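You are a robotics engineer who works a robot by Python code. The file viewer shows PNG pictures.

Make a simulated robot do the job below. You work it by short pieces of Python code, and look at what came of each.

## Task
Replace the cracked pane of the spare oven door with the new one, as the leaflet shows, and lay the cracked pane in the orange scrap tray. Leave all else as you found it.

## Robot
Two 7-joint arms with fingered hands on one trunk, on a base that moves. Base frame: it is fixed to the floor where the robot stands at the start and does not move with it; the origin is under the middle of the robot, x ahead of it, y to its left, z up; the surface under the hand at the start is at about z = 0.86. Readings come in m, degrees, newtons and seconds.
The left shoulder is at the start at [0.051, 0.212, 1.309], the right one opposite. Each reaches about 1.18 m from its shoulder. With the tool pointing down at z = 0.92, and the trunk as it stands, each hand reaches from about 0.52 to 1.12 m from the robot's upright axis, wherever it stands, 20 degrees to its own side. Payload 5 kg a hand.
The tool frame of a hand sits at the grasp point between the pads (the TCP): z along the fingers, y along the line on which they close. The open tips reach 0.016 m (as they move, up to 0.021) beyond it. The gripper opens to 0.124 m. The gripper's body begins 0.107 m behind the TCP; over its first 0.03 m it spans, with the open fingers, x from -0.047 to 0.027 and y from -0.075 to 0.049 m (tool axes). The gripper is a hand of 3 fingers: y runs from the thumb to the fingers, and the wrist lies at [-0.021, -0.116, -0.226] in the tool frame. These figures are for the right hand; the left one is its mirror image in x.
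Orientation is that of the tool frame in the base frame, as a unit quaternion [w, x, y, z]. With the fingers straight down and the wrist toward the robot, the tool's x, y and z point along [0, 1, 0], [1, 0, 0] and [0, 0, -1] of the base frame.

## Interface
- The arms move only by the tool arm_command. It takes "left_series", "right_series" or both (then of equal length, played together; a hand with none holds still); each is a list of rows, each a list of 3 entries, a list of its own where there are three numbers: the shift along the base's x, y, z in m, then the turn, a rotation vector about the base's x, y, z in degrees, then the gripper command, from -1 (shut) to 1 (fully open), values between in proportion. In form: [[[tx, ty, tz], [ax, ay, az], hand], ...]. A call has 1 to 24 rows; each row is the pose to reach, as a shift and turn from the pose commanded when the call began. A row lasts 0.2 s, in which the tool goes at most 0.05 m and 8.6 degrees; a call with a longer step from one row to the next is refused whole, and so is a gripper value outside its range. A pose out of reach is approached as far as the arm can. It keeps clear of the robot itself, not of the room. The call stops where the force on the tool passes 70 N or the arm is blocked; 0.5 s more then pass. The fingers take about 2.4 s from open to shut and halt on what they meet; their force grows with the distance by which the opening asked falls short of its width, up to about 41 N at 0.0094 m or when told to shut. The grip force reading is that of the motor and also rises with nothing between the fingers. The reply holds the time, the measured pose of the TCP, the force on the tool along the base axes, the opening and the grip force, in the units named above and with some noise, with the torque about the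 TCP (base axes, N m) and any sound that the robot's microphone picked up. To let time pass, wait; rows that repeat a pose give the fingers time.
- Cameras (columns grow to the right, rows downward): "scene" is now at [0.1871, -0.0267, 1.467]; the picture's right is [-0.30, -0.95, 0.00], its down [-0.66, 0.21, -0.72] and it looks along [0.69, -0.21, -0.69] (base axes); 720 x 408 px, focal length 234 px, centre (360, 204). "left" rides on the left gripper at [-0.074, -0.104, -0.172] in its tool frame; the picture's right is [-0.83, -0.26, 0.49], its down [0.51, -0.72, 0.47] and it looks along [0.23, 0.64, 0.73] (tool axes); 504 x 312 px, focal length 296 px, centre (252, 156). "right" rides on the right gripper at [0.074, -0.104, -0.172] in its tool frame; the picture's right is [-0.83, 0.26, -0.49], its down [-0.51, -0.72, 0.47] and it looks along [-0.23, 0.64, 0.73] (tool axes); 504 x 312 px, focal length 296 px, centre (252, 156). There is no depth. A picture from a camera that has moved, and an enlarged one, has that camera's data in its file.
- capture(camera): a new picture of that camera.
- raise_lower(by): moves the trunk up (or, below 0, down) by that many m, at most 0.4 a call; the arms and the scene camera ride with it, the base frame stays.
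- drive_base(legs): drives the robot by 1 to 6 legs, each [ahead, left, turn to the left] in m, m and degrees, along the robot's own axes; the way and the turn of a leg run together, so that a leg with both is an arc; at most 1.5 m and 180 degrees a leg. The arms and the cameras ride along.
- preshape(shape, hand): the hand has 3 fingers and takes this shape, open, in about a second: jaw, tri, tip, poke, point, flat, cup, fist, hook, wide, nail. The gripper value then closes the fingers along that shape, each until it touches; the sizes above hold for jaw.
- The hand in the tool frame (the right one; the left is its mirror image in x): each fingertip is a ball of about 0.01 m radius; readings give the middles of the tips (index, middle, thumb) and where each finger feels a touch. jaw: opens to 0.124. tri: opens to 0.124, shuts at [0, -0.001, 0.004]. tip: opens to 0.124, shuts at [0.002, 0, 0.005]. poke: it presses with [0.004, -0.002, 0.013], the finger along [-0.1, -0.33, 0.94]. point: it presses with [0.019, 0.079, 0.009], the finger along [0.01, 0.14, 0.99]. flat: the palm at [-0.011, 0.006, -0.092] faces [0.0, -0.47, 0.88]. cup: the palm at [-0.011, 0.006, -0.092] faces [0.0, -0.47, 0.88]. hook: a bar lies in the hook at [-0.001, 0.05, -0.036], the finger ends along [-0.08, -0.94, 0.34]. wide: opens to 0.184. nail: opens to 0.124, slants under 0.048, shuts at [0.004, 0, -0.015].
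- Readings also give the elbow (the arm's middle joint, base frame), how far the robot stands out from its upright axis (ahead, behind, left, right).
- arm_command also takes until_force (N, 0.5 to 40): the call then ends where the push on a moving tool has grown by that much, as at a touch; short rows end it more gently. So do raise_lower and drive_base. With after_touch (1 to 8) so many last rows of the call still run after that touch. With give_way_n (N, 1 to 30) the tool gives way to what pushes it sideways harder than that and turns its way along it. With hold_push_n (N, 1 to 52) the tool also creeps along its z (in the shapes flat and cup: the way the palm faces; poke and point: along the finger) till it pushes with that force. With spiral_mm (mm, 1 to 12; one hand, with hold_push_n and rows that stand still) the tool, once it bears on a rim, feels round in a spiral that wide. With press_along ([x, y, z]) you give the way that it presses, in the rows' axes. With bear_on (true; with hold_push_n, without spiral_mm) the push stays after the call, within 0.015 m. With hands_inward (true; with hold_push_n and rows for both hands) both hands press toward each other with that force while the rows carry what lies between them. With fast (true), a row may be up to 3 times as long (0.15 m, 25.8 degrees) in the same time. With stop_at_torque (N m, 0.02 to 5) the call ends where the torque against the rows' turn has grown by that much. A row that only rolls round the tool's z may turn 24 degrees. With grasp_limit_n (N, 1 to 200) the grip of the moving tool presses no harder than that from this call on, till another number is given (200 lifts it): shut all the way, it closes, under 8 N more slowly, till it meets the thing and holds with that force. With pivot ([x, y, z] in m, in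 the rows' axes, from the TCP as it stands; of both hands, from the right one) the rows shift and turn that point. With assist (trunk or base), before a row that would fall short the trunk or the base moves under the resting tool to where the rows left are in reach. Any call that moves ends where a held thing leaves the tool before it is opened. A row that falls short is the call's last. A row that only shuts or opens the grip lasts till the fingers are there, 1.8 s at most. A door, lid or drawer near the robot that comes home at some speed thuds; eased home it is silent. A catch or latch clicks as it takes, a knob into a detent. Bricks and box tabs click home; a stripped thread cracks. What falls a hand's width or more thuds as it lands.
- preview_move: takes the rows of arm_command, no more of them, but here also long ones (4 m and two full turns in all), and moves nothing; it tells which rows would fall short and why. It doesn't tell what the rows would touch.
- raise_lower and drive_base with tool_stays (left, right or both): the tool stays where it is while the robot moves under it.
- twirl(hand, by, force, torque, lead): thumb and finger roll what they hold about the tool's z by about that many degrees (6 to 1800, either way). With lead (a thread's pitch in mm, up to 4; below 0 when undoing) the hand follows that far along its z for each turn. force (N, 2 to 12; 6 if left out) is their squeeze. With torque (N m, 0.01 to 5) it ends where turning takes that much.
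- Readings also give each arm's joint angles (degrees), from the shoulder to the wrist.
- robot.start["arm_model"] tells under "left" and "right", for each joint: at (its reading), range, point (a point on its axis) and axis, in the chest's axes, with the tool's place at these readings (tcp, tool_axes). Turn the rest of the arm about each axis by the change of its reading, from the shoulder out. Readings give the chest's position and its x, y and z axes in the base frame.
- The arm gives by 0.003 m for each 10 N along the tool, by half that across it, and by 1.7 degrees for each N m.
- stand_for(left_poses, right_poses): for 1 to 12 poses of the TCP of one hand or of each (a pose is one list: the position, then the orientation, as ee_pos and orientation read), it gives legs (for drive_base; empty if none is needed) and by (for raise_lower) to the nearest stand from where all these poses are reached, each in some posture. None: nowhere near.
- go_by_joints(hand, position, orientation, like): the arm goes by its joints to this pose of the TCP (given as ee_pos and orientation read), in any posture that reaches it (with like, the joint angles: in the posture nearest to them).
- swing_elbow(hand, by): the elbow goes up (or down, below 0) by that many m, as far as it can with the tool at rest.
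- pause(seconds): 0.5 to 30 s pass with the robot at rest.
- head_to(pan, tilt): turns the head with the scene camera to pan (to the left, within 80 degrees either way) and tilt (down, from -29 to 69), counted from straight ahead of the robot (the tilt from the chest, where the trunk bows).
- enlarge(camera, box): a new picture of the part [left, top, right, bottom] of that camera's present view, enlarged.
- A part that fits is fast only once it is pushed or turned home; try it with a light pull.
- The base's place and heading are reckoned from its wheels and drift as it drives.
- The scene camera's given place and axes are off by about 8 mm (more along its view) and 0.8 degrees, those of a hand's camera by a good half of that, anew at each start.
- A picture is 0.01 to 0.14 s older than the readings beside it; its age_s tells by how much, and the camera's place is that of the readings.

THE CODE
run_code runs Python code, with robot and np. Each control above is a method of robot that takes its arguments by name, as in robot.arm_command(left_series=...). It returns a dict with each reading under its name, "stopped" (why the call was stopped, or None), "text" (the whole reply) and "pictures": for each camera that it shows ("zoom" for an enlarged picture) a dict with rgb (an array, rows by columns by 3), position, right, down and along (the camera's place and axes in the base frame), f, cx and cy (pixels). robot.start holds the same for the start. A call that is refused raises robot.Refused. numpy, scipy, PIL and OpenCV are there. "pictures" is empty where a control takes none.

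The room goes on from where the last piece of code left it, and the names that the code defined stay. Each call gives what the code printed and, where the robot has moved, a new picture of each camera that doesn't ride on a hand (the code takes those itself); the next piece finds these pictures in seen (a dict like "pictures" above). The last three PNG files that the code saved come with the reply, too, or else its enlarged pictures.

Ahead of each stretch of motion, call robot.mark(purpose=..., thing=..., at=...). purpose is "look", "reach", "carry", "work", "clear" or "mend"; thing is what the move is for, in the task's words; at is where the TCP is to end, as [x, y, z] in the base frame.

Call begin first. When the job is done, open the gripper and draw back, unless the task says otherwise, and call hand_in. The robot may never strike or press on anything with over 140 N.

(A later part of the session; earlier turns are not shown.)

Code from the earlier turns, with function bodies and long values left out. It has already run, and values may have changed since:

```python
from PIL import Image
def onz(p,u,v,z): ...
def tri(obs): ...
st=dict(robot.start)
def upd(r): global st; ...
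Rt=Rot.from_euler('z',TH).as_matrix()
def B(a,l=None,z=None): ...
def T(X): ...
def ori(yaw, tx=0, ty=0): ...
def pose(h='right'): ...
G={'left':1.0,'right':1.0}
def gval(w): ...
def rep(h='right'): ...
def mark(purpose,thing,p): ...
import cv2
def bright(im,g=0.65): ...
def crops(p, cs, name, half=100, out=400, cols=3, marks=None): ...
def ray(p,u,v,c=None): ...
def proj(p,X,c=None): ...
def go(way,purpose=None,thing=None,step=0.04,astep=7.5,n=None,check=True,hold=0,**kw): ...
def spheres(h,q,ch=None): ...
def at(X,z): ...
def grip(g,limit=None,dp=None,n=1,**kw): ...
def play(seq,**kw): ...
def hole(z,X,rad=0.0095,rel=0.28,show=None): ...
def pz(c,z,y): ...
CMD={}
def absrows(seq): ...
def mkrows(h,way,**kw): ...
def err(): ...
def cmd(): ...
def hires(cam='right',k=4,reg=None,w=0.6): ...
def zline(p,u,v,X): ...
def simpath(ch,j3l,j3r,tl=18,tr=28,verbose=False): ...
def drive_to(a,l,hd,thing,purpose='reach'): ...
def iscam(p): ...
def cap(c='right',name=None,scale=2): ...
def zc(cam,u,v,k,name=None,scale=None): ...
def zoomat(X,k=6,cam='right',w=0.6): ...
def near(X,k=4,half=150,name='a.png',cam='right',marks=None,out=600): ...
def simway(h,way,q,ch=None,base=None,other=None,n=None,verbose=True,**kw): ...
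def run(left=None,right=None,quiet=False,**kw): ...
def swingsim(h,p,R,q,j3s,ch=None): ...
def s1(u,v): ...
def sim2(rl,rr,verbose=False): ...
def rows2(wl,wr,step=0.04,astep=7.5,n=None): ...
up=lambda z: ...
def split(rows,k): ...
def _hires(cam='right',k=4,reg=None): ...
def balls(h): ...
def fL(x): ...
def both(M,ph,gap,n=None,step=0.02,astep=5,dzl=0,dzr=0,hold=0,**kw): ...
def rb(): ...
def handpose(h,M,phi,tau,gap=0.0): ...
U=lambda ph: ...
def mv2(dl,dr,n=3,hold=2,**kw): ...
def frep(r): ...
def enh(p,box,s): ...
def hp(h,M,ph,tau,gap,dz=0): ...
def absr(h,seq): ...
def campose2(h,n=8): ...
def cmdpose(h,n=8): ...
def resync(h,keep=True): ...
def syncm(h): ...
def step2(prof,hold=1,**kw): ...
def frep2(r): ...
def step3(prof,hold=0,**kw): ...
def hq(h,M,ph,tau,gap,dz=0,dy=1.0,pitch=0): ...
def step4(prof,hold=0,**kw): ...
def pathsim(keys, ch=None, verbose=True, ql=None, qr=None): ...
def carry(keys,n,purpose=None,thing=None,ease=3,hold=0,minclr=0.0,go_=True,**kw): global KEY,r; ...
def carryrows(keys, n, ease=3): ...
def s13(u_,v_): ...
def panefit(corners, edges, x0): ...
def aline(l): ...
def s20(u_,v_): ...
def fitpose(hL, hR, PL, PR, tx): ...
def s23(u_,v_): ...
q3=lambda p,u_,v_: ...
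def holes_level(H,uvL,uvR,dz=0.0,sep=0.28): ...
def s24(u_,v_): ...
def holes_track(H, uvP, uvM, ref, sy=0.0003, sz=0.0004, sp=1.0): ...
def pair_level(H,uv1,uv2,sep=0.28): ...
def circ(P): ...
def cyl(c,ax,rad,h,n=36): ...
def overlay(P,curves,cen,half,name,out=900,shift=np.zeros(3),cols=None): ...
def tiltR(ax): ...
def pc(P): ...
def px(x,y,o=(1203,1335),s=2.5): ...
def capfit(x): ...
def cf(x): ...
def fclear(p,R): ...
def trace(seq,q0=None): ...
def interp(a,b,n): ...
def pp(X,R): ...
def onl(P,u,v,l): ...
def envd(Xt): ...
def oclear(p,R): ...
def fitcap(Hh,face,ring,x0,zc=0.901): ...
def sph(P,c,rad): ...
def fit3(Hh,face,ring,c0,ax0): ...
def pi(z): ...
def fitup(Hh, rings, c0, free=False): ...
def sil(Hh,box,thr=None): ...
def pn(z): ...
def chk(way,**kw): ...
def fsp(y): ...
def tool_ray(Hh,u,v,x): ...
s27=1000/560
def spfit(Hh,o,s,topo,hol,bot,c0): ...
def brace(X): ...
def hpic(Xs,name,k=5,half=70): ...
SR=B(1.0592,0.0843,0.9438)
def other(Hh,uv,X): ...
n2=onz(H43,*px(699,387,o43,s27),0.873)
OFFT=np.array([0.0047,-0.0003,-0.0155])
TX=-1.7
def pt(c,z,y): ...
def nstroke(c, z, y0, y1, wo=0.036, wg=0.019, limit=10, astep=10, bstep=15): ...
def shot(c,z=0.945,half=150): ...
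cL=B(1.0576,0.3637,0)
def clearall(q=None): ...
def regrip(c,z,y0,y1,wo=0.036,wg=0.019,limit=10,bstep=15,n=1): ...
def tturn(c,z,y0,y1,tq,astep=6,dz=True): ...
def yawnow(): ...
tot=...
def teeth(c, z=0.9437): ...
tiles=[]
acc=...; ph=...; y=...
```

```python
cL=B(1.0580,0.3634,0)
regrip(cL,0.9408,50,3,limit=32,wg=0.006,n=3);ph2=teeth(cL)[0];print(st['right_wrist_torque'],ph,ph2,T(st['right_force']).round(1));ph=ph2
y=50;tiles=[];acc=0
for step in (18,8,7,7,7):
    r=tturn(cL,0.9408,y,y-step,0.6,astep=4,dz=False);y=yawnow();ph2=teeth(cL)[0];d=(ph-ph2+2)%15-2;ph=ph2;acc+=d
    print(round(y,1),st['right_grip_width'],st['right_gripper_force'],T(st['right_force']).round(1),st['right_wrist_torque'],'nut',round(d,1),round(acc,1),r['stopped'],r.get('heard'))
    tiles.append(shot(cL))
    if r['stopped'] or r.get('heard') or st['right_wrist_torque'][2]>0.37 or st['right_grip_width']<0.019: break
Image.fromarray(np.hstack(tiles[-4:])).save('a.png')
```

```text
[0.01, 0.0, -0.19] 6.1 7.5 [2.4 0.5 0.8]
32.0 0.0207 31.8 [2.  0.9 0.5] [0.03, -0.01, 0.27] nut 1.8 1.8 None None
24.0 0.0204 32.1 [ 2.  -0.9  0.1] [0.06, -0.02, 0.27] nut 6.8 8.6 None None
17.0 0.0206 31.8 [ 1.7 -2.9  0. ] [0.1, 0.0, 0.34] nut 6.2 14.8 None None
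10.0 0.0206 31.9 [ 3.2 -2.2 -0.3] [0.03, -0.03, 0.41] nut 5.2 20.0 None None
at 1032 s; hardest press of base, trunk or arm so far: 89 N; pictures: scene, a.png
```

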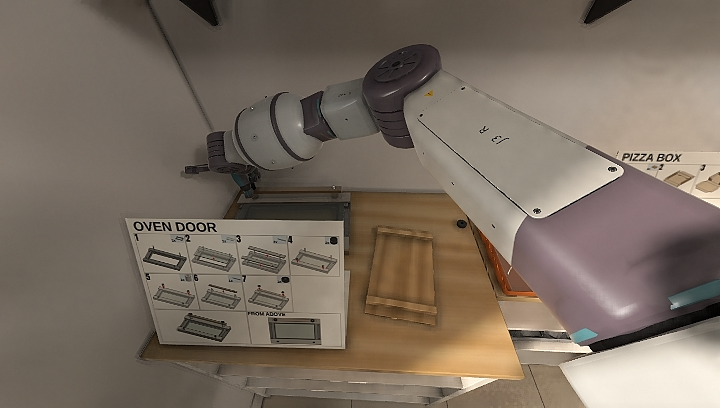

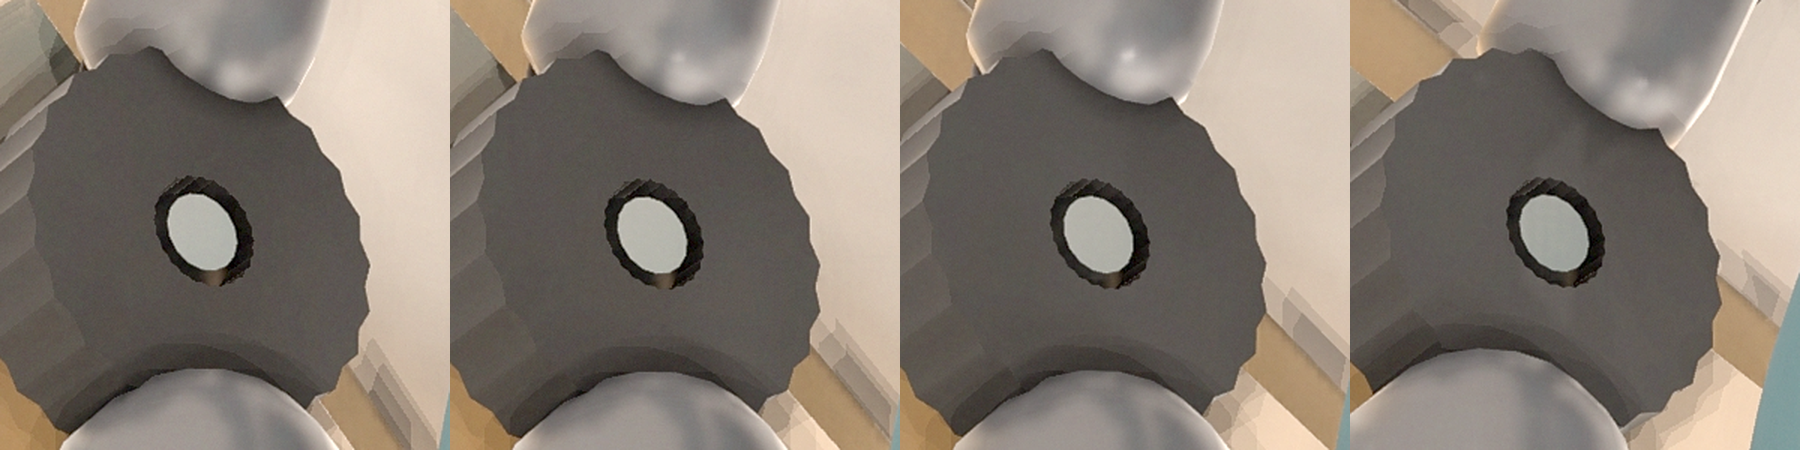

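```python
p0,R0=CMD['right'];g=gval(0.036)
mark('clear','knurled nut',p0+up(0.03))
r=play([(p0,R0,g)],quiet=True);print(teeth(cL),st['right_joint angles'],clearall())
Sn=hires('scene',6,[445,210,475,235]);crops(Sn,[proj(Sn,n2)],'b.png',half=60,out=480,cols=1,marks=[proj(Sn,n2)])
Rn=ori(28,TX);g=gval(0.035);pinch=np.array([0.0047,-0.0008,-0.0155])
way=[(p0+up(0.025)+B(-0.001,0,0),R0,None),(p0+up(0.04)+B(-0.03,-0.06,0),ori(13,TX),g),(B(0.98,-0.1,0.955),ori(22,TX),g),(pp(at(n2,0.925)+B(0.003,0.035,0),Rn)[0],Rn,g),(pp(at(n2,0.898),Rn)[0],Rn,g)]
chk(way,step=0.045)
print(robot.preview_move(right_series=mkrows('right',way,step=0.045))['text'][:700])
```

```text
(3.1, 0.24) [112.2, 4.9, -115.8, 69.1, 59.0, -59.7, 89.7] {'leaf': (0.091, 'fore'), 'wall': (0.027, 'hand'), 'lwall': (0.032, 'cam'), 'shelf': (0.079, 'upper')}
b.png origins [(2707, 1272)] scale 4.0
18 (((0.017, 'upper', 'shelf'), 27, np.float64(0.0)), 5, np.float64(0.0), array([ 136.,   92., -142.,  115.,   57.,  -31.,   31.]))
[('leaf', 0.081, 'cam'), ('brace', 0.132, 'cam'), ('lwall', 0.032, 'cam')] (0.017, 'idx2', 'wall')
every row is in reach
right fingertips at the last pose, as now bent (base frame): [[0.915, -0.471, 0.898], [0.887, -0.498, 0.94], [0.86, -0.491, 0.899]]
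at 1034 s; hardest press of base, trunk or arm so far: 89 N; pictures: scene, b.png
```

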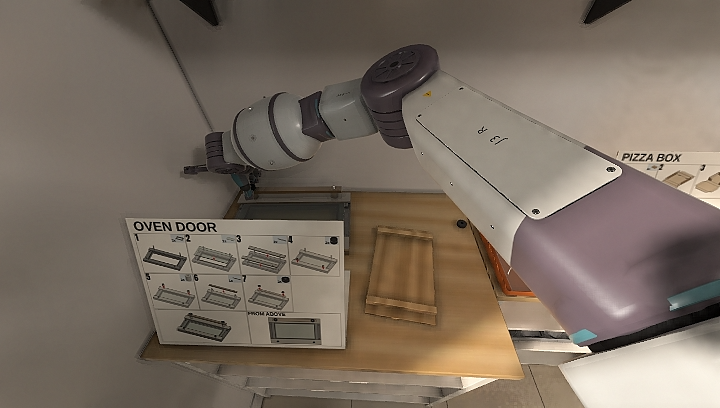

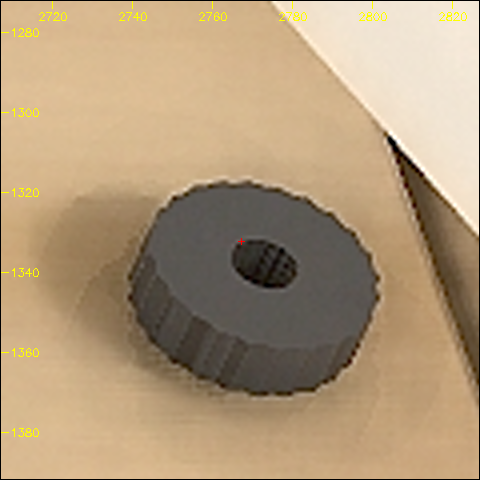

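```python
r=go([(p0+up(0.028)+B(-0.003,-0.004,0),R0,None)],'clear','knurled nut',step=0.015)
mark('reach','knurled nut',pp(at(n2,0.898),Rn)[0])
upd(robot.swing_elbow(hand='right',by=-0.07));rep();print(clearall(),err())
n2=at(onz(Sn,2773,1337.7,0.873)+B(0.002,0.002,0),0.873);print(T(n2))
way=[(p0+up(0.04)+B(-0.03,-0.06,0),ori(13,TX),g),(B(0.98,-0.1,0.955),ori(22,TX),g),(pp(at(n2,0.925)+B(0.003,0.035,0),Rn)[0],Rn,g),(pp(at(n2,0.898),Rn)[0],Rn,g)]
chk(way,step=0.045)
r=go(way,'reach','knurled nut',step=0.045,check=0.015)
if r:
    print(r['right_fingertips'],err())
    H50=near([at(n2,0.87)],k=5,half=250,name='a.png',out=1000,marks=[at(n2,0.873)])
```

```text
right t 1034.6 T [1.0576 0.3552 0.9531] yaw 10.07 z [ 0.026  0.009 -1.   ] F [0.4 0.8 0.3] M [-0.02  0.06  0.02] w 0.0376 gf 0.0 q [114.6, 6.1, -115.2, 71.5, 60.8, -60.8, 89.1] clr (0.029, 'hand', 'wall') stop None
right t 1035.8 T [1.0567 0.3547 0.9532] yaw 10.07 z [ 0.023  0.008 -1.   ] F [-0.2 -0.4  0.2] M [ 0.02 -0.02  0.  ] w 0.0376 gf 0.1 q [104.9, 9.0, -99.4, 71.1, 49.7, -69.4, 82.3] clr (0.029, 'hand', 'wall') stop None
{'leaf': (0.087, 'fore'), 'wall': (0.029, 'hand'), 'lwall': (0.037, 'cam'), 'shelf': (0.125, 'upper')} ('read', array([ 0.1, -0.2, -0.1]), array([0.17, 0.36, 0.08]), 'cam', array([ 1.1, -1.1,  0.6]), array([0.05, 0.29, 0.12]))
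[ 0.9493 -0.334   0.873 ]
17 (((0.038, 'hand', 'wall'), 35, np.float64(0.0)), 23, np.float64(0.0), array([ 107.,   91., -114.,  115.,   56.,  -30.,   32.]))
[('leaf', 0.08, 'cam'), ('brace', 0.133, 'cam'), ('lwall', 0.058, 'cam')] (0.028, 'idx2', 'wall')
right t 1039.7 T [ 0.9529 -0.3392  0.8836] yaw 27.9 z [ 0.024  0.017 -1.   ] F [ 0.3 -0.2 -0.1] M [-0.01  0.03  0.  ] w 0.0356 gf 0.0 q [101.4, 91.4, -108.3, 115.2, 56.9, -29.9, 32.0] clr (0.096, 'hand', 'table') stop None
[[0.0036, 0.027, -0.0153], [-0.0117, -0.0048, -0.0568], [0.0029, -0.0277, -0.0157]] ('read', array([ 0.3, -1.6,  1.1]), array([ 0.18,  0.12, -0.09]), 'cam', array([ 1.1, -2.8,  0.2]), array([-0.07,  0.24,  0.04]))
a.png origins [(981, 874)] scale 2.0
at 1040 s; hardest press of base, trunk or arm so far: 89 N; pictures: scene, a.png
```

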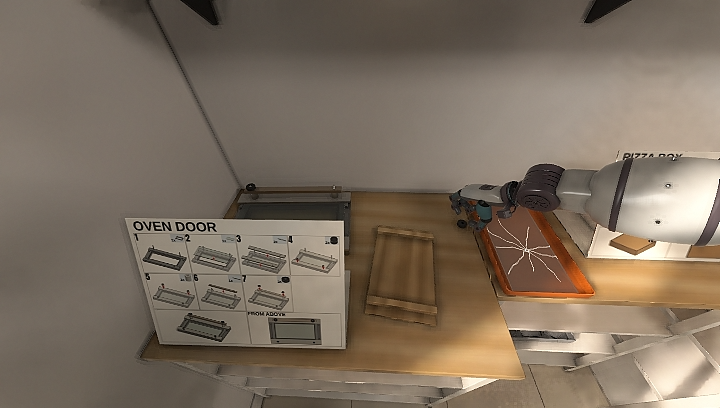

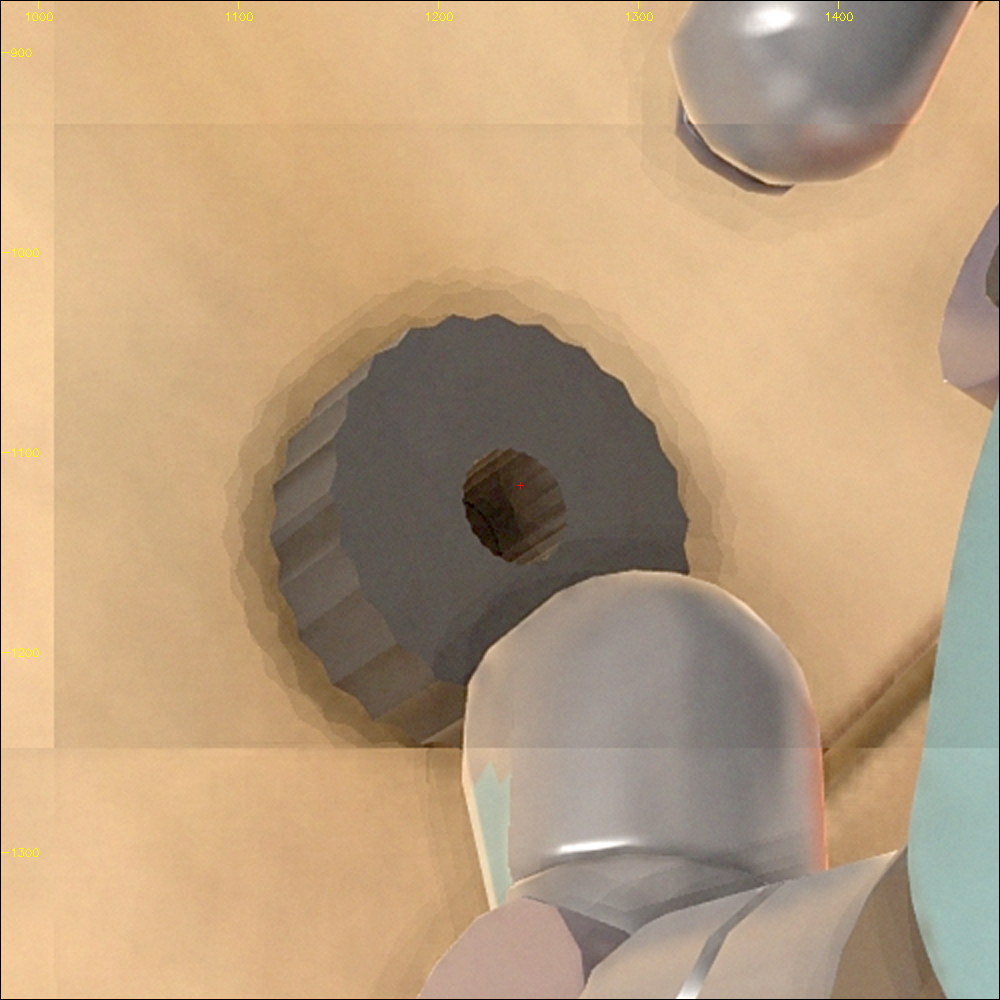

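```python
n2=onz(H50,*px(515,506,(981,874),2),0.873)+B(0.0004,-0.001,0);print(T(n2))
mark('reach','knurled nut',pp(at(n2,0.870),Rn)[0])
r=play([(*pp(at(n2,z),Rn),gval(0.035)) for z in (0.893,0.888,0.883,0.878,0.875,0.873,0.8715,0.870,0.8688)],until_force=2.5)
print(r['right_fingertips'],[T(b).round(4) for b in balls('right')])
if np.mean([b[2] for b in (balls('right')[0],balls('right')[2])])<0.872:
    r=grip(-1,limit=8,n=3)
    print(r['right_fingertips'],[T(b).round(4) for b in balls('right')])
H51=near([at(n2,0.868)],k=6,half=250,name='a.png',out=1000,marks=[at(n2,0.873)])
```

```text
[ 0.9482 -0.3358  0.873 ]
right t 1042.2 T [ 0.9518 -0.3392  0.8546] yaw 27.9 z [ 0.022  0.013 -1.   ] F [-0.8 -0.5  0.7] M [-0.01  0.01  0.02] w 0.0357 gf 0.1 q [98.8, 90.0, -109.3, 113.7, 52.3, -27.1, 36.0] clr (0.067, 'hand', 'table') stop stopped in row 9 (right hand): the force on the tool changed by as much as was asked; the commanded pose now lies on the row's line, as far along as the tool got
  extra {'stopped in row 9 (right hand)': "the force on the tool changed by as much as was asked; the commanded pose now lies on the row's line, as far along as the tool got"}
[[0.0036, 0.027, -0.0153], [-0.0117, -0.0048, -0.0568], [0.0027, -0.0286, -0.0176]] [array([ 0.9737, -0.3236,  0.8706]), array([ 0.9518, -0.3526,  0.9112]), array([ 0.9249, -0.3505,  0.8715])]
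right t 1043.3 T [ 0.9518 -0.3392  0.8545] yaw 27.81 z [ 0.022  0.013 -1.   ] F [ 0.7 -1.  -0.6] M [0.02 0.03 0.03] w 0.0266 gf 8.2 q [98.8, 90.0, -109.3, 113.7, 52.2, -27.1, 36.1] clr (0.067, 'hand', 'table') stop None
  extra {'right_mean force': [-0.27, 0.11, 0.12], 'right_touch': [[0.0058, 0.014, -0.0157], None, [0.003, -0.0155, -0.0171]]}
[[0.0055, 0.0212, -0.015], [-0.0127, -0.0052, -0.0608], [0.0034, -0.0238, -0.0166]] [array([ 0.9677, -0.3247,  0.8701]), array([ 0.9518, -0.3537,  0.9151]), array([ 0.9288, -0.3475,  0.8705])]
a.png origins [(1334, 1018)] scale 2.0
at 1043 s; hardest press of base, trunk or arm so far: 89 N; pictures: scene, a.png
```

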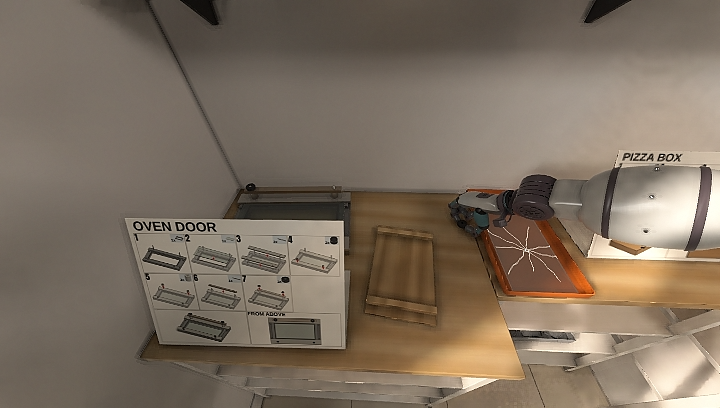

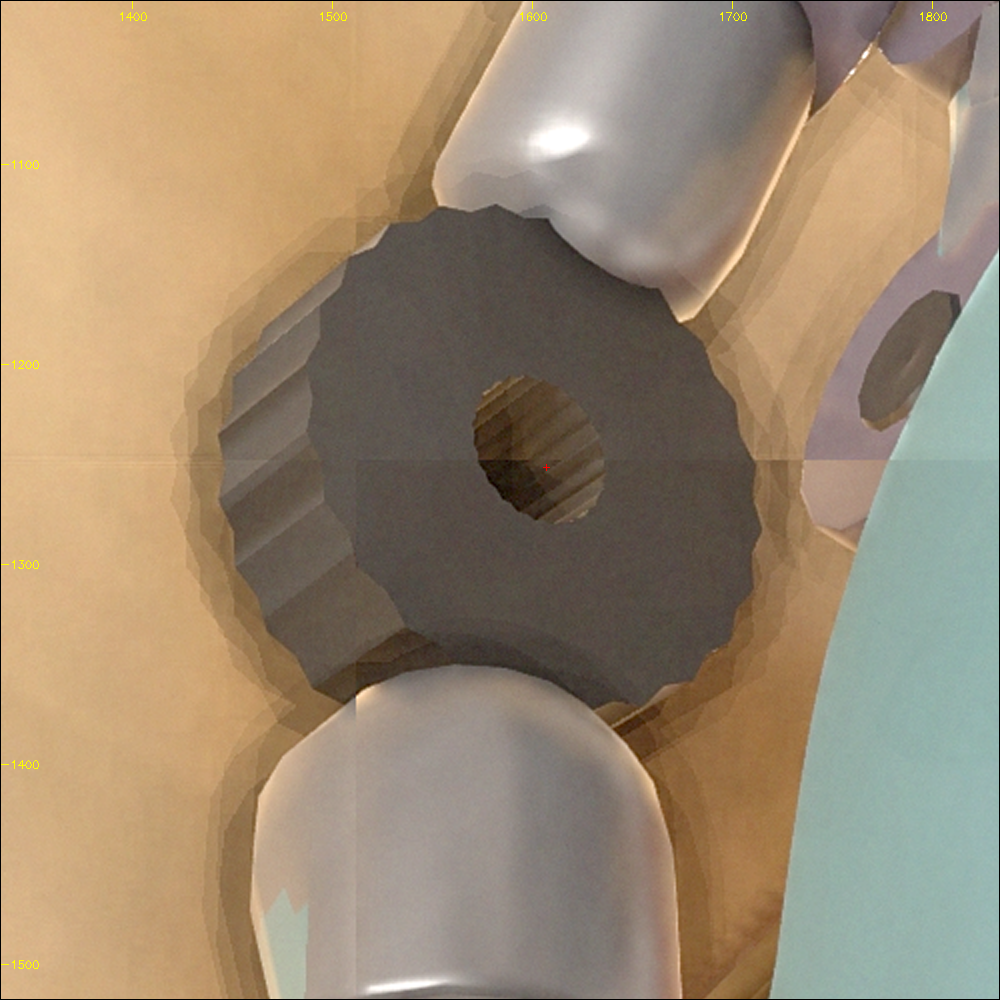

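```python
p,R=CMD['right']
ntop=onz(H51,*px(539.5,449.5,(1334,1018),2),0.873);hb=R.T@(ntop-up(0.013)-p);print(hb)
Rc=ori(70,TX)
way=[(p+up(0.04),None,None),(pc(B(0.98,-0.2,0.95)),ori(42,TX),None),(pc(at(SR,0.968)+B(-0.012,-0.03,0)),Rc,None),(pc(at(SR,0.966)),Rc,None)]
rows=mkrows('right',way,step=0.04);chk(way)
r=go(way,'carry','knurled nut',step=0.04,quiet=True)
r=play([(pc(at(SR,0.964)),Rc,-1),(pc(at(SR,0.963)),Rc,-1)])
print(r['right_fingertips'],err())
H52=near([at(SR,0.960)],k=6,half=280,name='a.png',out=1000,marks=[SR,at(SR,0.976)])
Hs52=near([at(SR,0.955)],k=6,half=100,name='b.png',out=800,cam='scene',marks=[SR,at(SR,0.976)])
```

```text
[ 0.0052 -0.     -0.0048]
14 (((0.019, 'wrist', 'wall'), 48, np.float64(0.0)), 28, np.float64(0.0), array([106.,  46., -99.,  90.,  93., -40., -10.]))
[('leaf', 0.172, 'cam'), ('brace', 0.239, 'cam'), ('lwall', 0.328, 'idx2')] (0.015, 'mid', 'wall')
Traceback (most recent call last):
  File "code282", line 6, in <module>
    r=go(way,'carry','knurled nut',step=0.04,quiet=True)
  File "code25", line 18, in go
    r=run(right=part,quiet=bool(rows),**kw)
TypeError: run() got multiple values for keyword argument 'quiet'
at 1043 s; hardest press of base, trunk or arm so far: 89 N; pictures: none, as the robot has not moved
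```

```python
way=[(p+up(0.04),None,None),(pc(B(0.98,-0.2,0.95)),ori(42,TX),None),(pc(at(SR,0.968)+B(-0.012,-0.03,0)),Rc,None),(pc(at(SR,0.966)),Rc,None)]
rows=mkrows('right',way,step=0.04)+absrows([(pc(at(SR,0.9645)),Rc,-1),(pc(at(SR,0.963)),Rc,-1)])
mark('carry','knurled nut',pc(at(SR,0.963)))
r=run(right=rows)
print(r['right_fingertips'],err())
H52=near([at(SR,0.960)],k=6,half=280,name='a.png',out=1000,marks=[SR,at(SR,0.976)])
Hs52=near([at(SR,0.955)],k=6,half=100,name='b.png',out=800,cam='scene',marks=[SR,at(SR,0.976)])
```

```text
right t 1047.0 T [1.0645 0.0826 0.9556] yaw 69.91 z [ 0.007  0.031 -0.999] F [-0.1 -0.3 -0.2] M [-0.02 -0.01  0.  ] w 0.0236 gf 7.9 q [105.7, 45.5, -99.0, 89.8, 93.5, -39.3, -10.2] clr (0.017, 'wrist', 'wall') stop None
  extra {'right_touch': [[0.0057, 0.0123, -0.015], None, [0.0026, -0.0151, -0.0157]]}
[[0.0049, 0.0198, -0.0144], [-0.0115, -0.0023, -0.0707], [0.0036, -0.0242, -0.0157]] ('read', array([ 0.4, -0.1, -2.6]), array([ 0.21,  0.18, -0.08]), 'cam', array([ 0.6,  0.7, -1.7]), array([ 0.18,  0.15, -0.02]))
a.png origins [(1252, 1012)] scale 1.7857142857142858
b.png origins [(1900, 994)] scale 4.0
at 1047 s; hardest press of base, trunk or arm so far: 89 N; pictures: scene, a.png, b.png
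```

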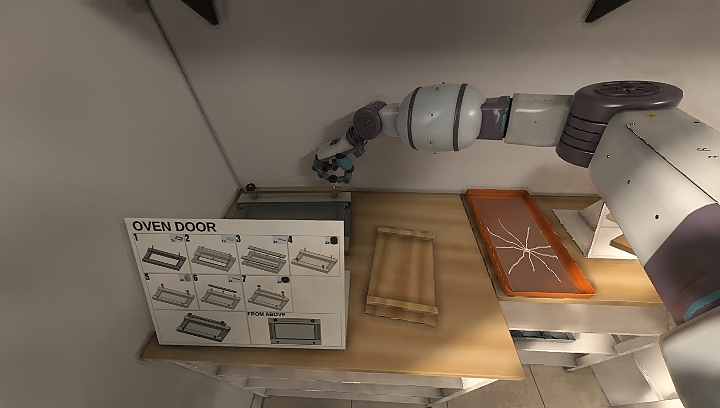

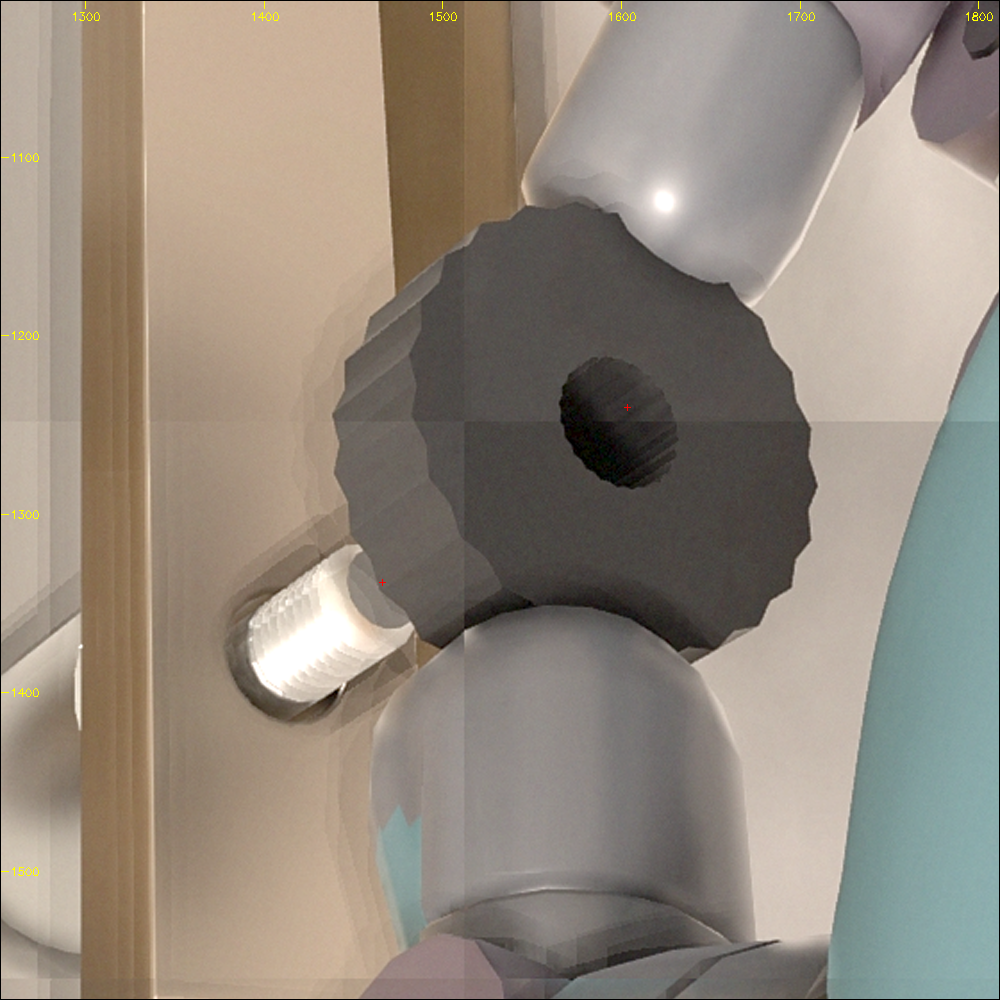

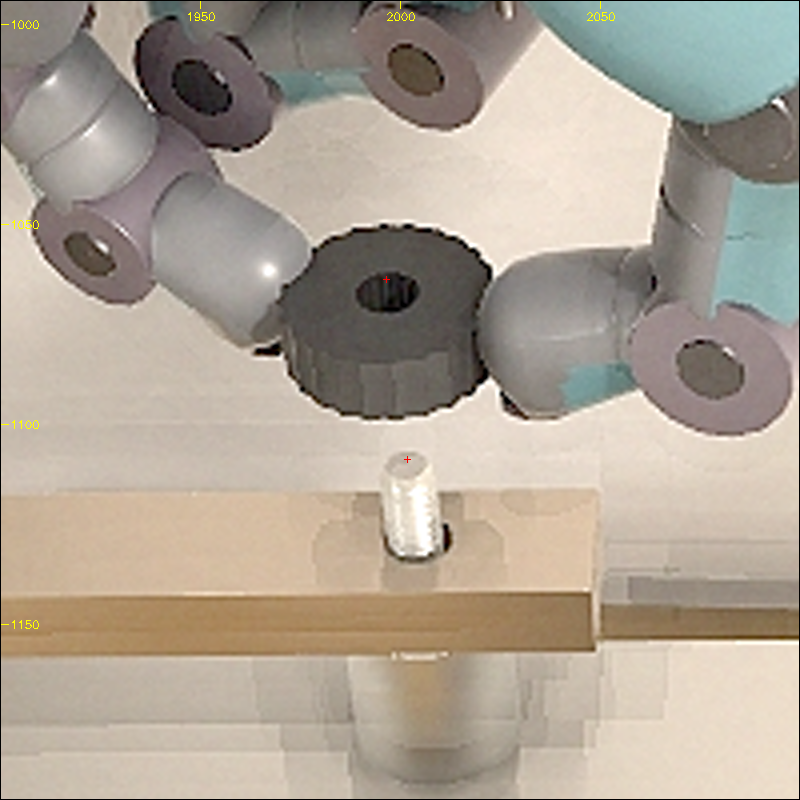

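```python
o52=(1252,1012);q52=(1900,994)
A=[(H52,*px(619,422.5,o52,s27)),(Hs52,*px(387.5,291.5,q52,4))]
Bq=[(H52,*px(384,590,o52,s27)),(Hs52,*px(406,465,q52,4))]
ztop=H52['tool'][0][2]+(H52['tool'][1]@hb)[2]+0.013-0.0003
for n,ob,z in(('nut top',A,ztop),('stud top',Bq,0.9437)):
    X,e=tri(ob);print(n,T(X),np.round(e,4),[T(onz(*o_,z)) for o_ in ob])
# knuckle reach, for the strokes next to the wall
Hk=hires('right',3);Sk=hires('scene',6,[300,150,360,200])
crops(Sk,[(1940,1010)],'b.png',half=90,out=720,cols=1);crops(Hk,[(900,430)],'a.png',half=150,out=750,cols=1)
```

```text
nut top [1.0604 0.0846 0.973 ] [0.0001 0.0001] [array([1.0592, 0.0837, 0.9749]), array([1.0579, 0.0841, 0.9749])]
stud top [1.0605 0.0847 0.9417] [0.0001 0.0001] [array([1.0593, 0.0838, 0.9437]), array([1.0582, 0.0844, 0.9437])]
b.png origins [(1850, 920)] scale 4.0
a.png origins [(750, 280)] scale 2.5
at 1047 s; hardest press of base, trunk or arm so far: 89 N; pictures: b.png, a.png
```

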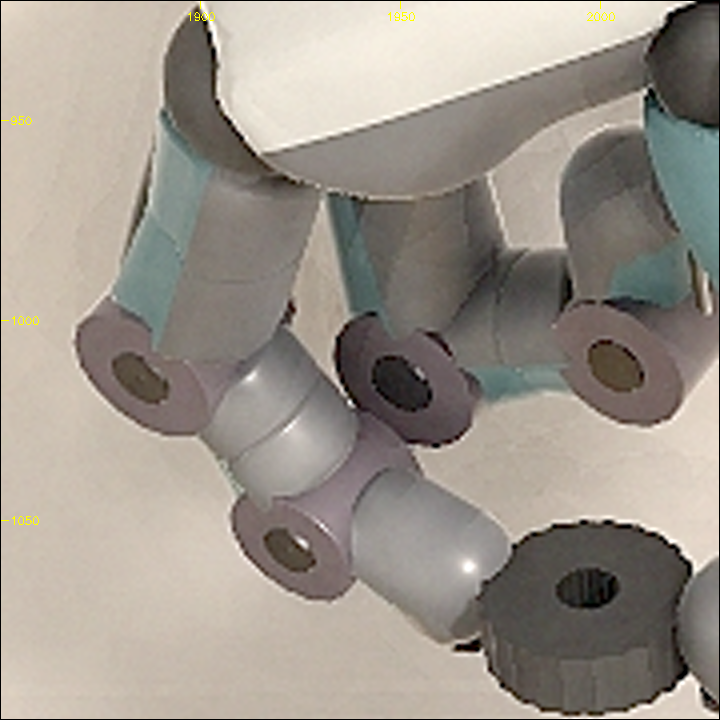

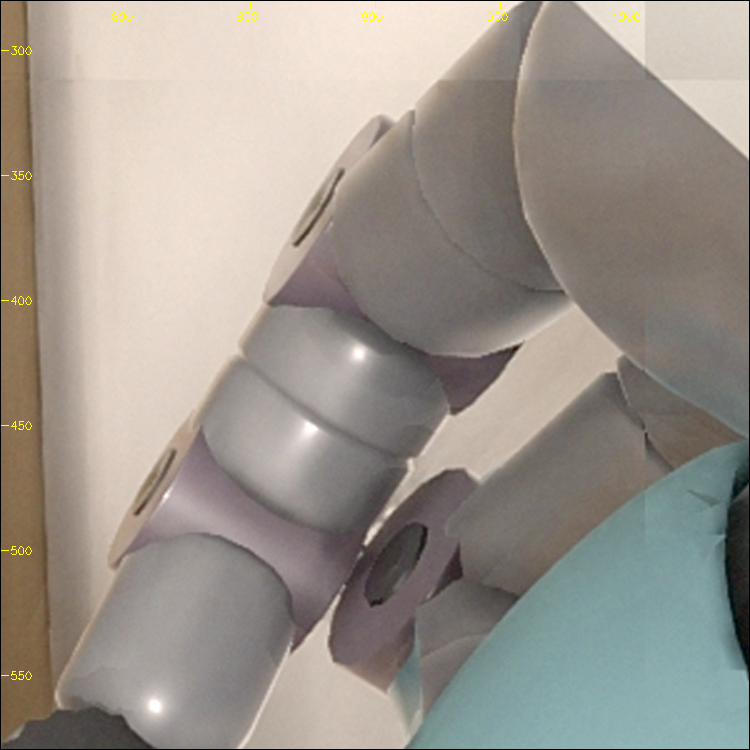

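```python
t_,R_=Hk['tool']
for n,a_,b_ in(('idx PIP',(319,206),(140,378)),('idx DIP',(156,482),(289,548)),('mid PIP',(396,563),(402,383))):
    X,e=tri([(Hk,*px(*a_,(750,280),2.5)),(Sk,*px(*b_,(1850,920),4))]);print(n,R_.T@(X-t_),np.round(e,4))
p0,R0=CMD['right'];sh=B(0.0001,0.0002,0)
zs=[0.958,0.953,0.949,0.9465,0.9445,0.9425,0.9405,0.9385,0.937,0.9355,0.934]
mark('carry','knurled nut',p0+sh+up(0.935-0.963))
r=play([(p0+sh+up(z-0.963),R0,-1) for z in zs],until_force=3)
print(r['right_fingertips'],T(cmd()+CMD['right'][1]@hb),err())
H53=near([at(SR,0.944)],k=6,half=250,name='a.png',out=900,marks=[SR])
Hw=hires('right',3);Image.fromarray(bright(Hw['rgb'])).save('r.png')
```

```text
idx PIP [ 0.0148  0.0602 -0.0427] [0.0006 0.0006]
idx DIP [ 0.0121  0.0422 -0.0164] [0.0003 0.0003]
mid PIP [-0.0062  0.0323 -0.0345] [0.0004 0.0004]
right t 1049.9 T [1.0649 0.0822 0.9294] yaw 69.91 z [ 0.007  0.033 -0.999] F [ 0.9  1.6 -1.1] M [-0.05  0.   -0.01] w 0.0235 gf 7.7 q [103.4, 44.9, -98.9, 88.6, 92.6, -37.8, -10.9] clr (0.017, 'wrist', 'wall') stop stopped in row 11 (right hand): the force on the tool changed by as much as was asked; the commanded pose now lies on the row's line, as far along as the tool got
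  extra {'right_touch': [[0.0064, 0.014, -0.0146], None, [0.004, -0.0145, -0.0161]], 'stopped in row 11 (right hand)': "the force on the tool changed by as much as was asked; the commanded pose now lies on the row's line, as far along as the tool got"}
[[0.0051, 0.0215, -0.0137], [-0.0115, -0.0023, -0.0707], [0.0044, -0.0239, -0.0176]] [1.0596 0.0844 0.9352] ('read', array([ 0.4, -0.7, -1. ]), array([0.09, 0.07, 0.  ]), 'cam', array([ 1.8, -0.3, -1.4]), array([-0.09, -0.07, -0.  ]))
a.png origins [(1328, 1003)] scale 1.8
at 1050 s; hardest press of base, trunk or arm so far: 89 N; pictures: scene, a.png, r.png
```

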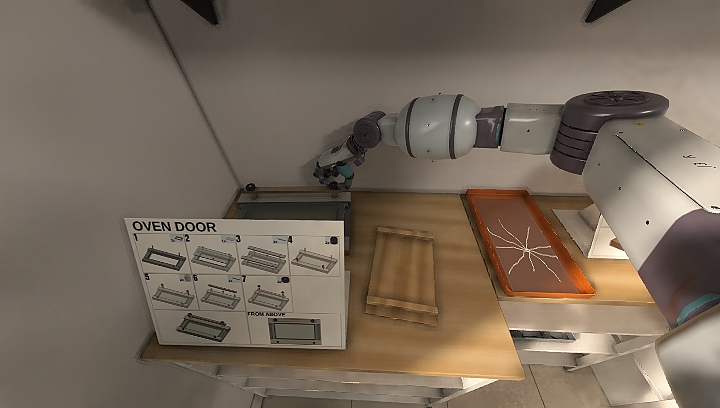

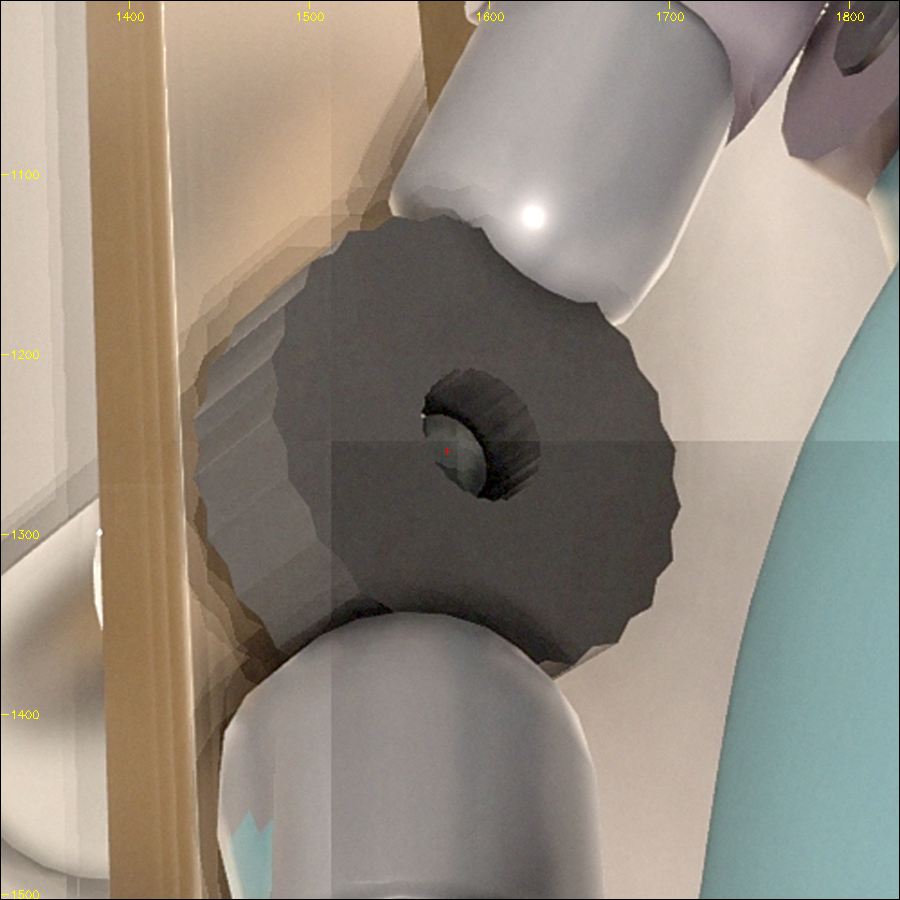

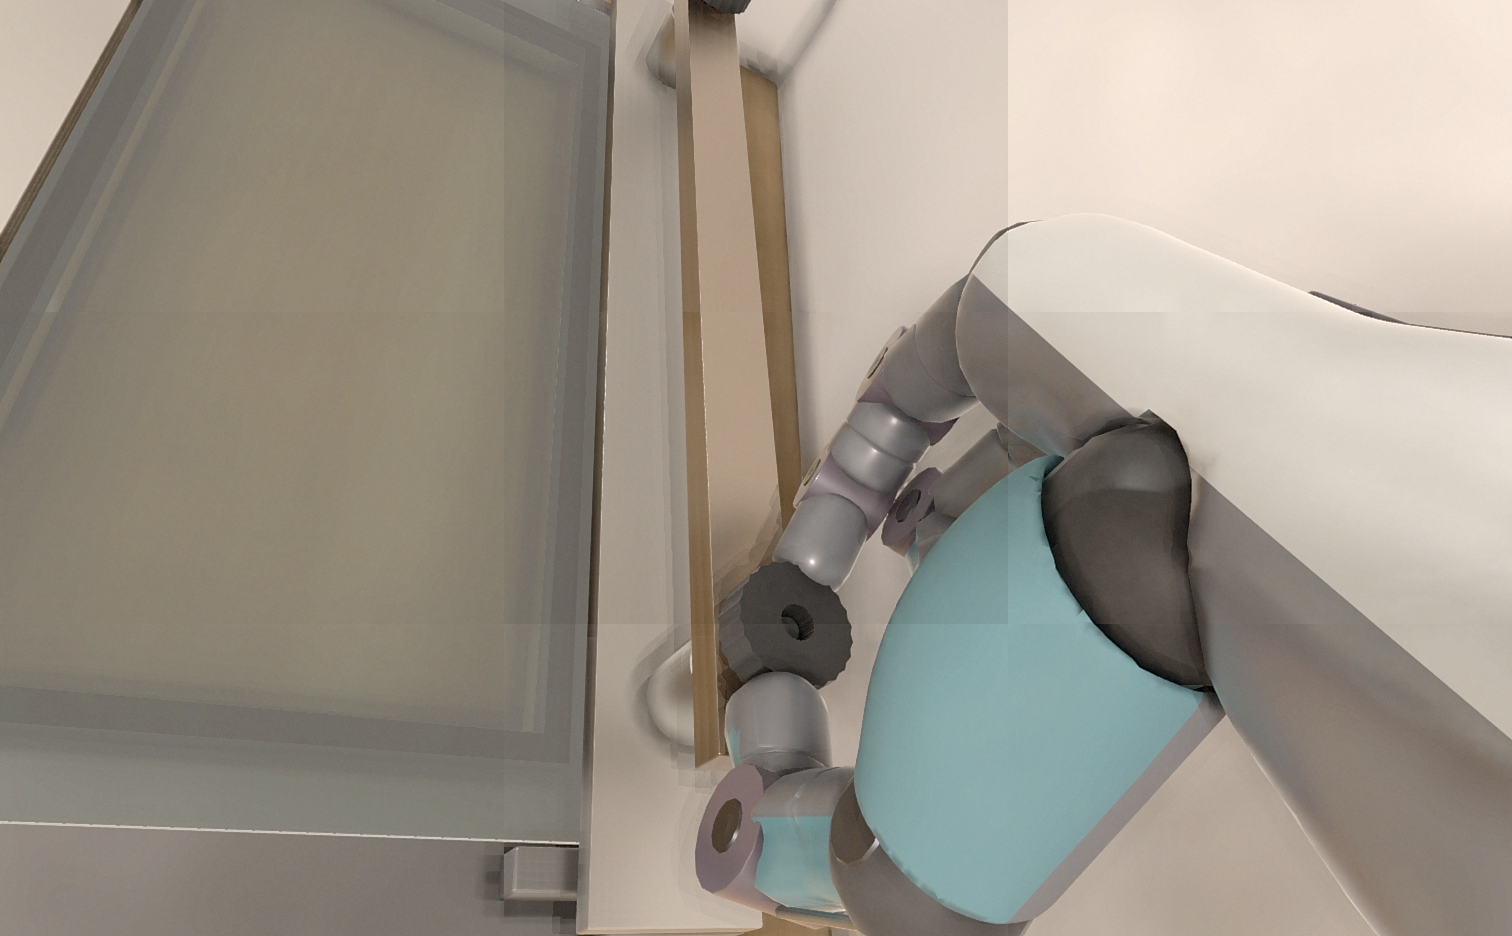

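```python
Hc=hires('right',6,[235,0,295,170]);crops(Hc,[(1600,110),(1590,800)],'a.png',half=110,out=660,cols=2)
Sc=hires('scene',6,[205,100,250,205]);crops(Sc,[(1420,1110),(1320,880)],'b.png',half=80,out=640,cols=2)
```

```text
a.png origins [(1490, 0), (1480, 690)] scale 3.0
b.png origins [(1340, 1030), (1240, 800)] scale 4.0
at 1050 s; hardest press of base, trunk or arm so far: 89 N; pictures: a.png, b.png
```

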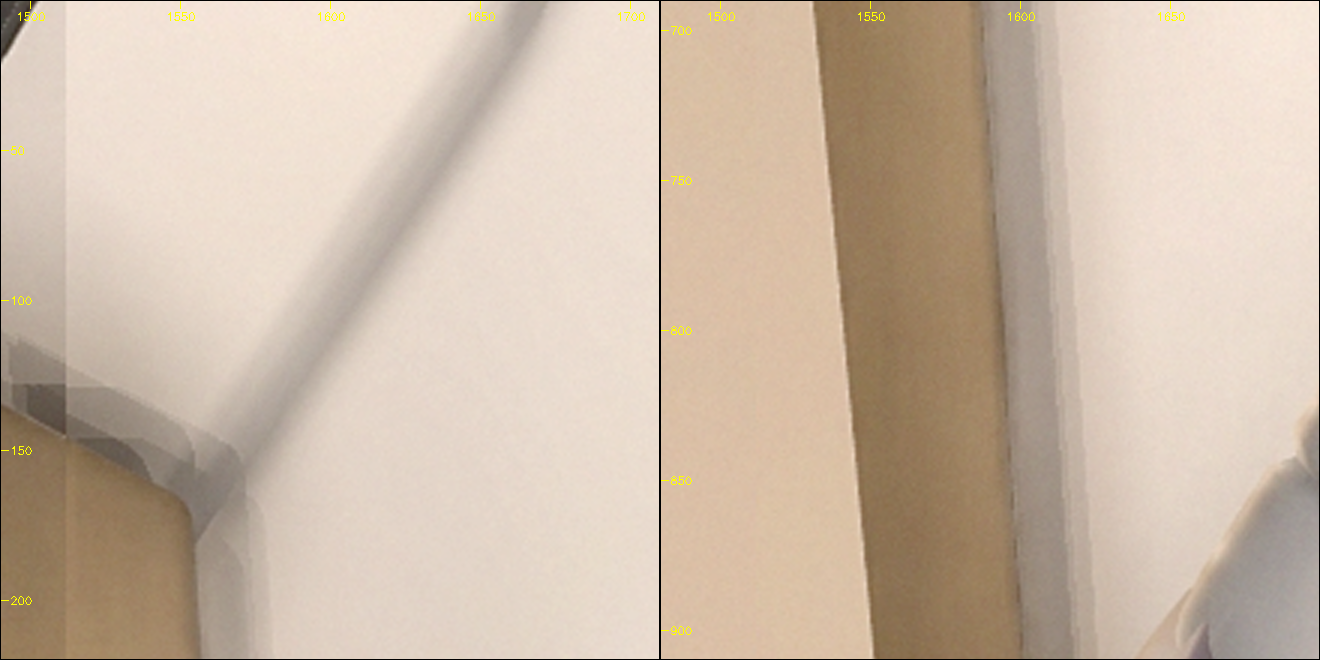

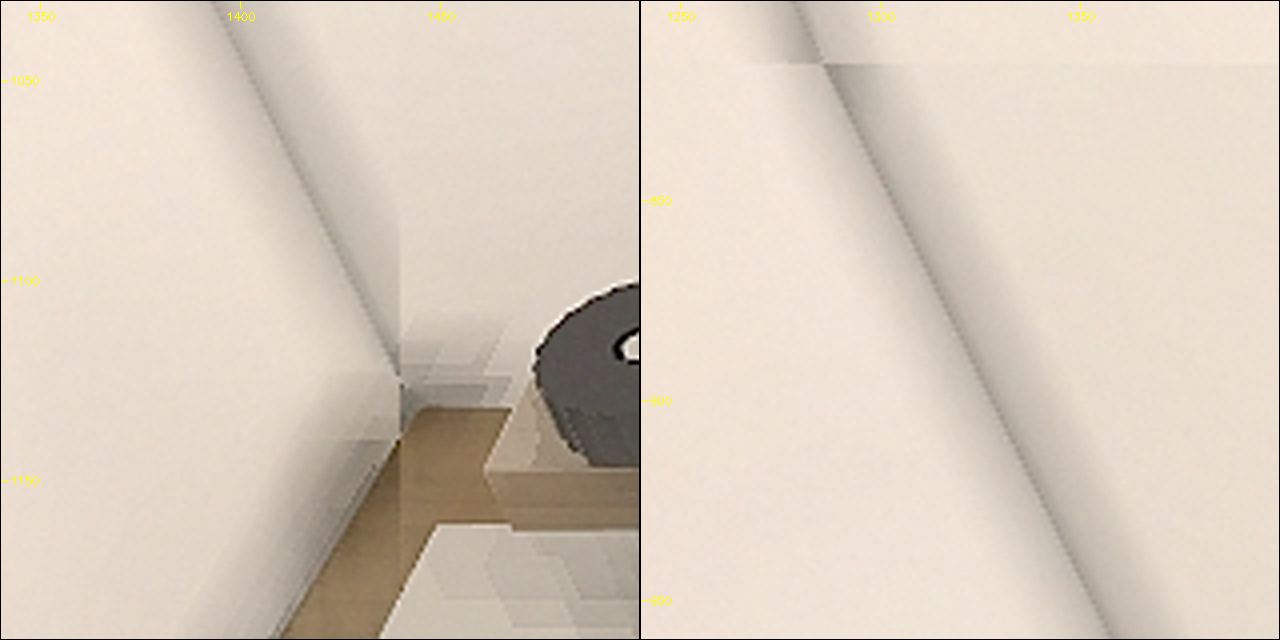

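```python
def hline(P,uv):
    o,d=ray(P,*uv);o=T(o)[:2];d=T(d)[:2];return o,d/np.linalg.norm(d)
for ua in (px(210,522,(1490,0),3),px(520,40,(1490,0),3)):
  for ub in (px(395,372,(1340,1030),4),px(830-640,75,(1240,800),4)):
    (o1,d1),(o2,d2)=hline(Hc,ua),hline(Sc,ub);s=np.linalg.solve(np.c_[d1,-d2],o2-o1);print('corner',o1+d1*s[0])
print('table corner',T(onz(Hc,*px(190,505,(1490,0),3),0.86)),T(onz(Sc,*px(422,407,(1340,1030),4),0.86)))
print('edge',T(onz(Hc,*px(200,650,(1490,0),3),0.86)),T(onz(Hc,*px(982-660,5,(1480,690),3),0.86)),T(onz(Hc,*px(1021-660,655,(1480,690),3),0.86)))
```

```text
corner [1.144  0.4609]
corner [1.1446 0.4623]
corner [1.1442 0.461 ]
corner [1.1448 0.4624]
table corner [1.141  0.4599 0.86  ] [1.1404 0.4568 0.86  ]
edge [1.14  0.437 0.86 ] [1.1314 0.2616 0.86  ] [1.1283 0.2031 0.86  ]
at 1050 s; hardest press of base, trunk or arm so far: 89 N; pictures: none, as the robot has not moved
```

```python
p0,R0=CMD['right'];c_=p0+R0@OFFT;cR=at(c_,0)+B(0,0.0003,0);z0=c_[2];print(T(c_))
mark('work','knurled nut',pt(cR,z0-0.001,34))
ys=np.linspace(70,34,6)
r=play([(pt(cR,z0-0.0008-0.00125*(70-y)/360,y),ori(y,TX),-1) for y in ys[1:]],stop_at_torque=0.3)
cR2=onz(H53,*px(481,435,(1328,1003),1.8),0.9478);print(T(cR2))
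y=yawnow()
mark('reach','knurled nut',at(cR,0.968))
r=play([(pt(cR,z0-0.001,y+7),ori(y+7,TX),gval(0.034)) if False else (*CMD['right'],gval(0.033))],quiet=True)
r=go([(pt(cR,z0+0.012,y+10),ori(y+10,TX),None),(pz(cR,0.970,68),ori(68),None)],step=0.015)
upd(robot.preshape(shape='tip',hand='right'));G['right']=1.0;rep();print(st['right_fingertips'])
```

```text
[1.0599 0.0837 0.9459]
right t 1051.4 T [1.0625 0.0809 0.9294] yaw 34.42 z [ 0.026  0.015 -1.   ] F [ 0.6 -0.  -0.4] M [-0.01  0.01  0.01] w 0.0236 gf 4.7 q [103.7, 45.0, -100.2, 98.8, 51.3, -49.0, 54.4] clr (0.013, 'hand', 'wall') stop None
  extra {'right_touch': [[0.0046, 0.014, -0.0149], None, [0.0021, -0.0146, -0.0171]]}
[1.0591 0.0838 0.9478]
right t 1054.6 T [1.0611 0.0836 0.9696] yaw 68.61 z [ 0.002  0.004 -1.   ] F [0.1 0.  0.8] M [-0.01 -0.    0.  ] w 0.0332 gf 0.0 q [107.9, 45.1, -100.2, 91.0, 91.5, -41.0, -5.7] clr (0.024, 'hand', 'wall') stop None
right t 1055.5 T [1.061  0.0839 0.9698] yaw 68.5 z [ 0.002  0.004 -1.   ] F [-0.   0.1  0.2] M [ 0.04  0.02 -0.03] w 0.1148 gf 0.0 q [107.9, 45.1, -100.2, 91.0, 91.5, -41.1, -5.5] clr (0.024, 'hand', 'wall') stop None
[[0.0009, 0.0707, 0.0029], [-0.0109, -0.0038, -0.0569], [0.0017, -0.0717, 0.003]]
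at 1056 s; hardest press of base, trunk or arm so far: 89 N; pictures: scene
```

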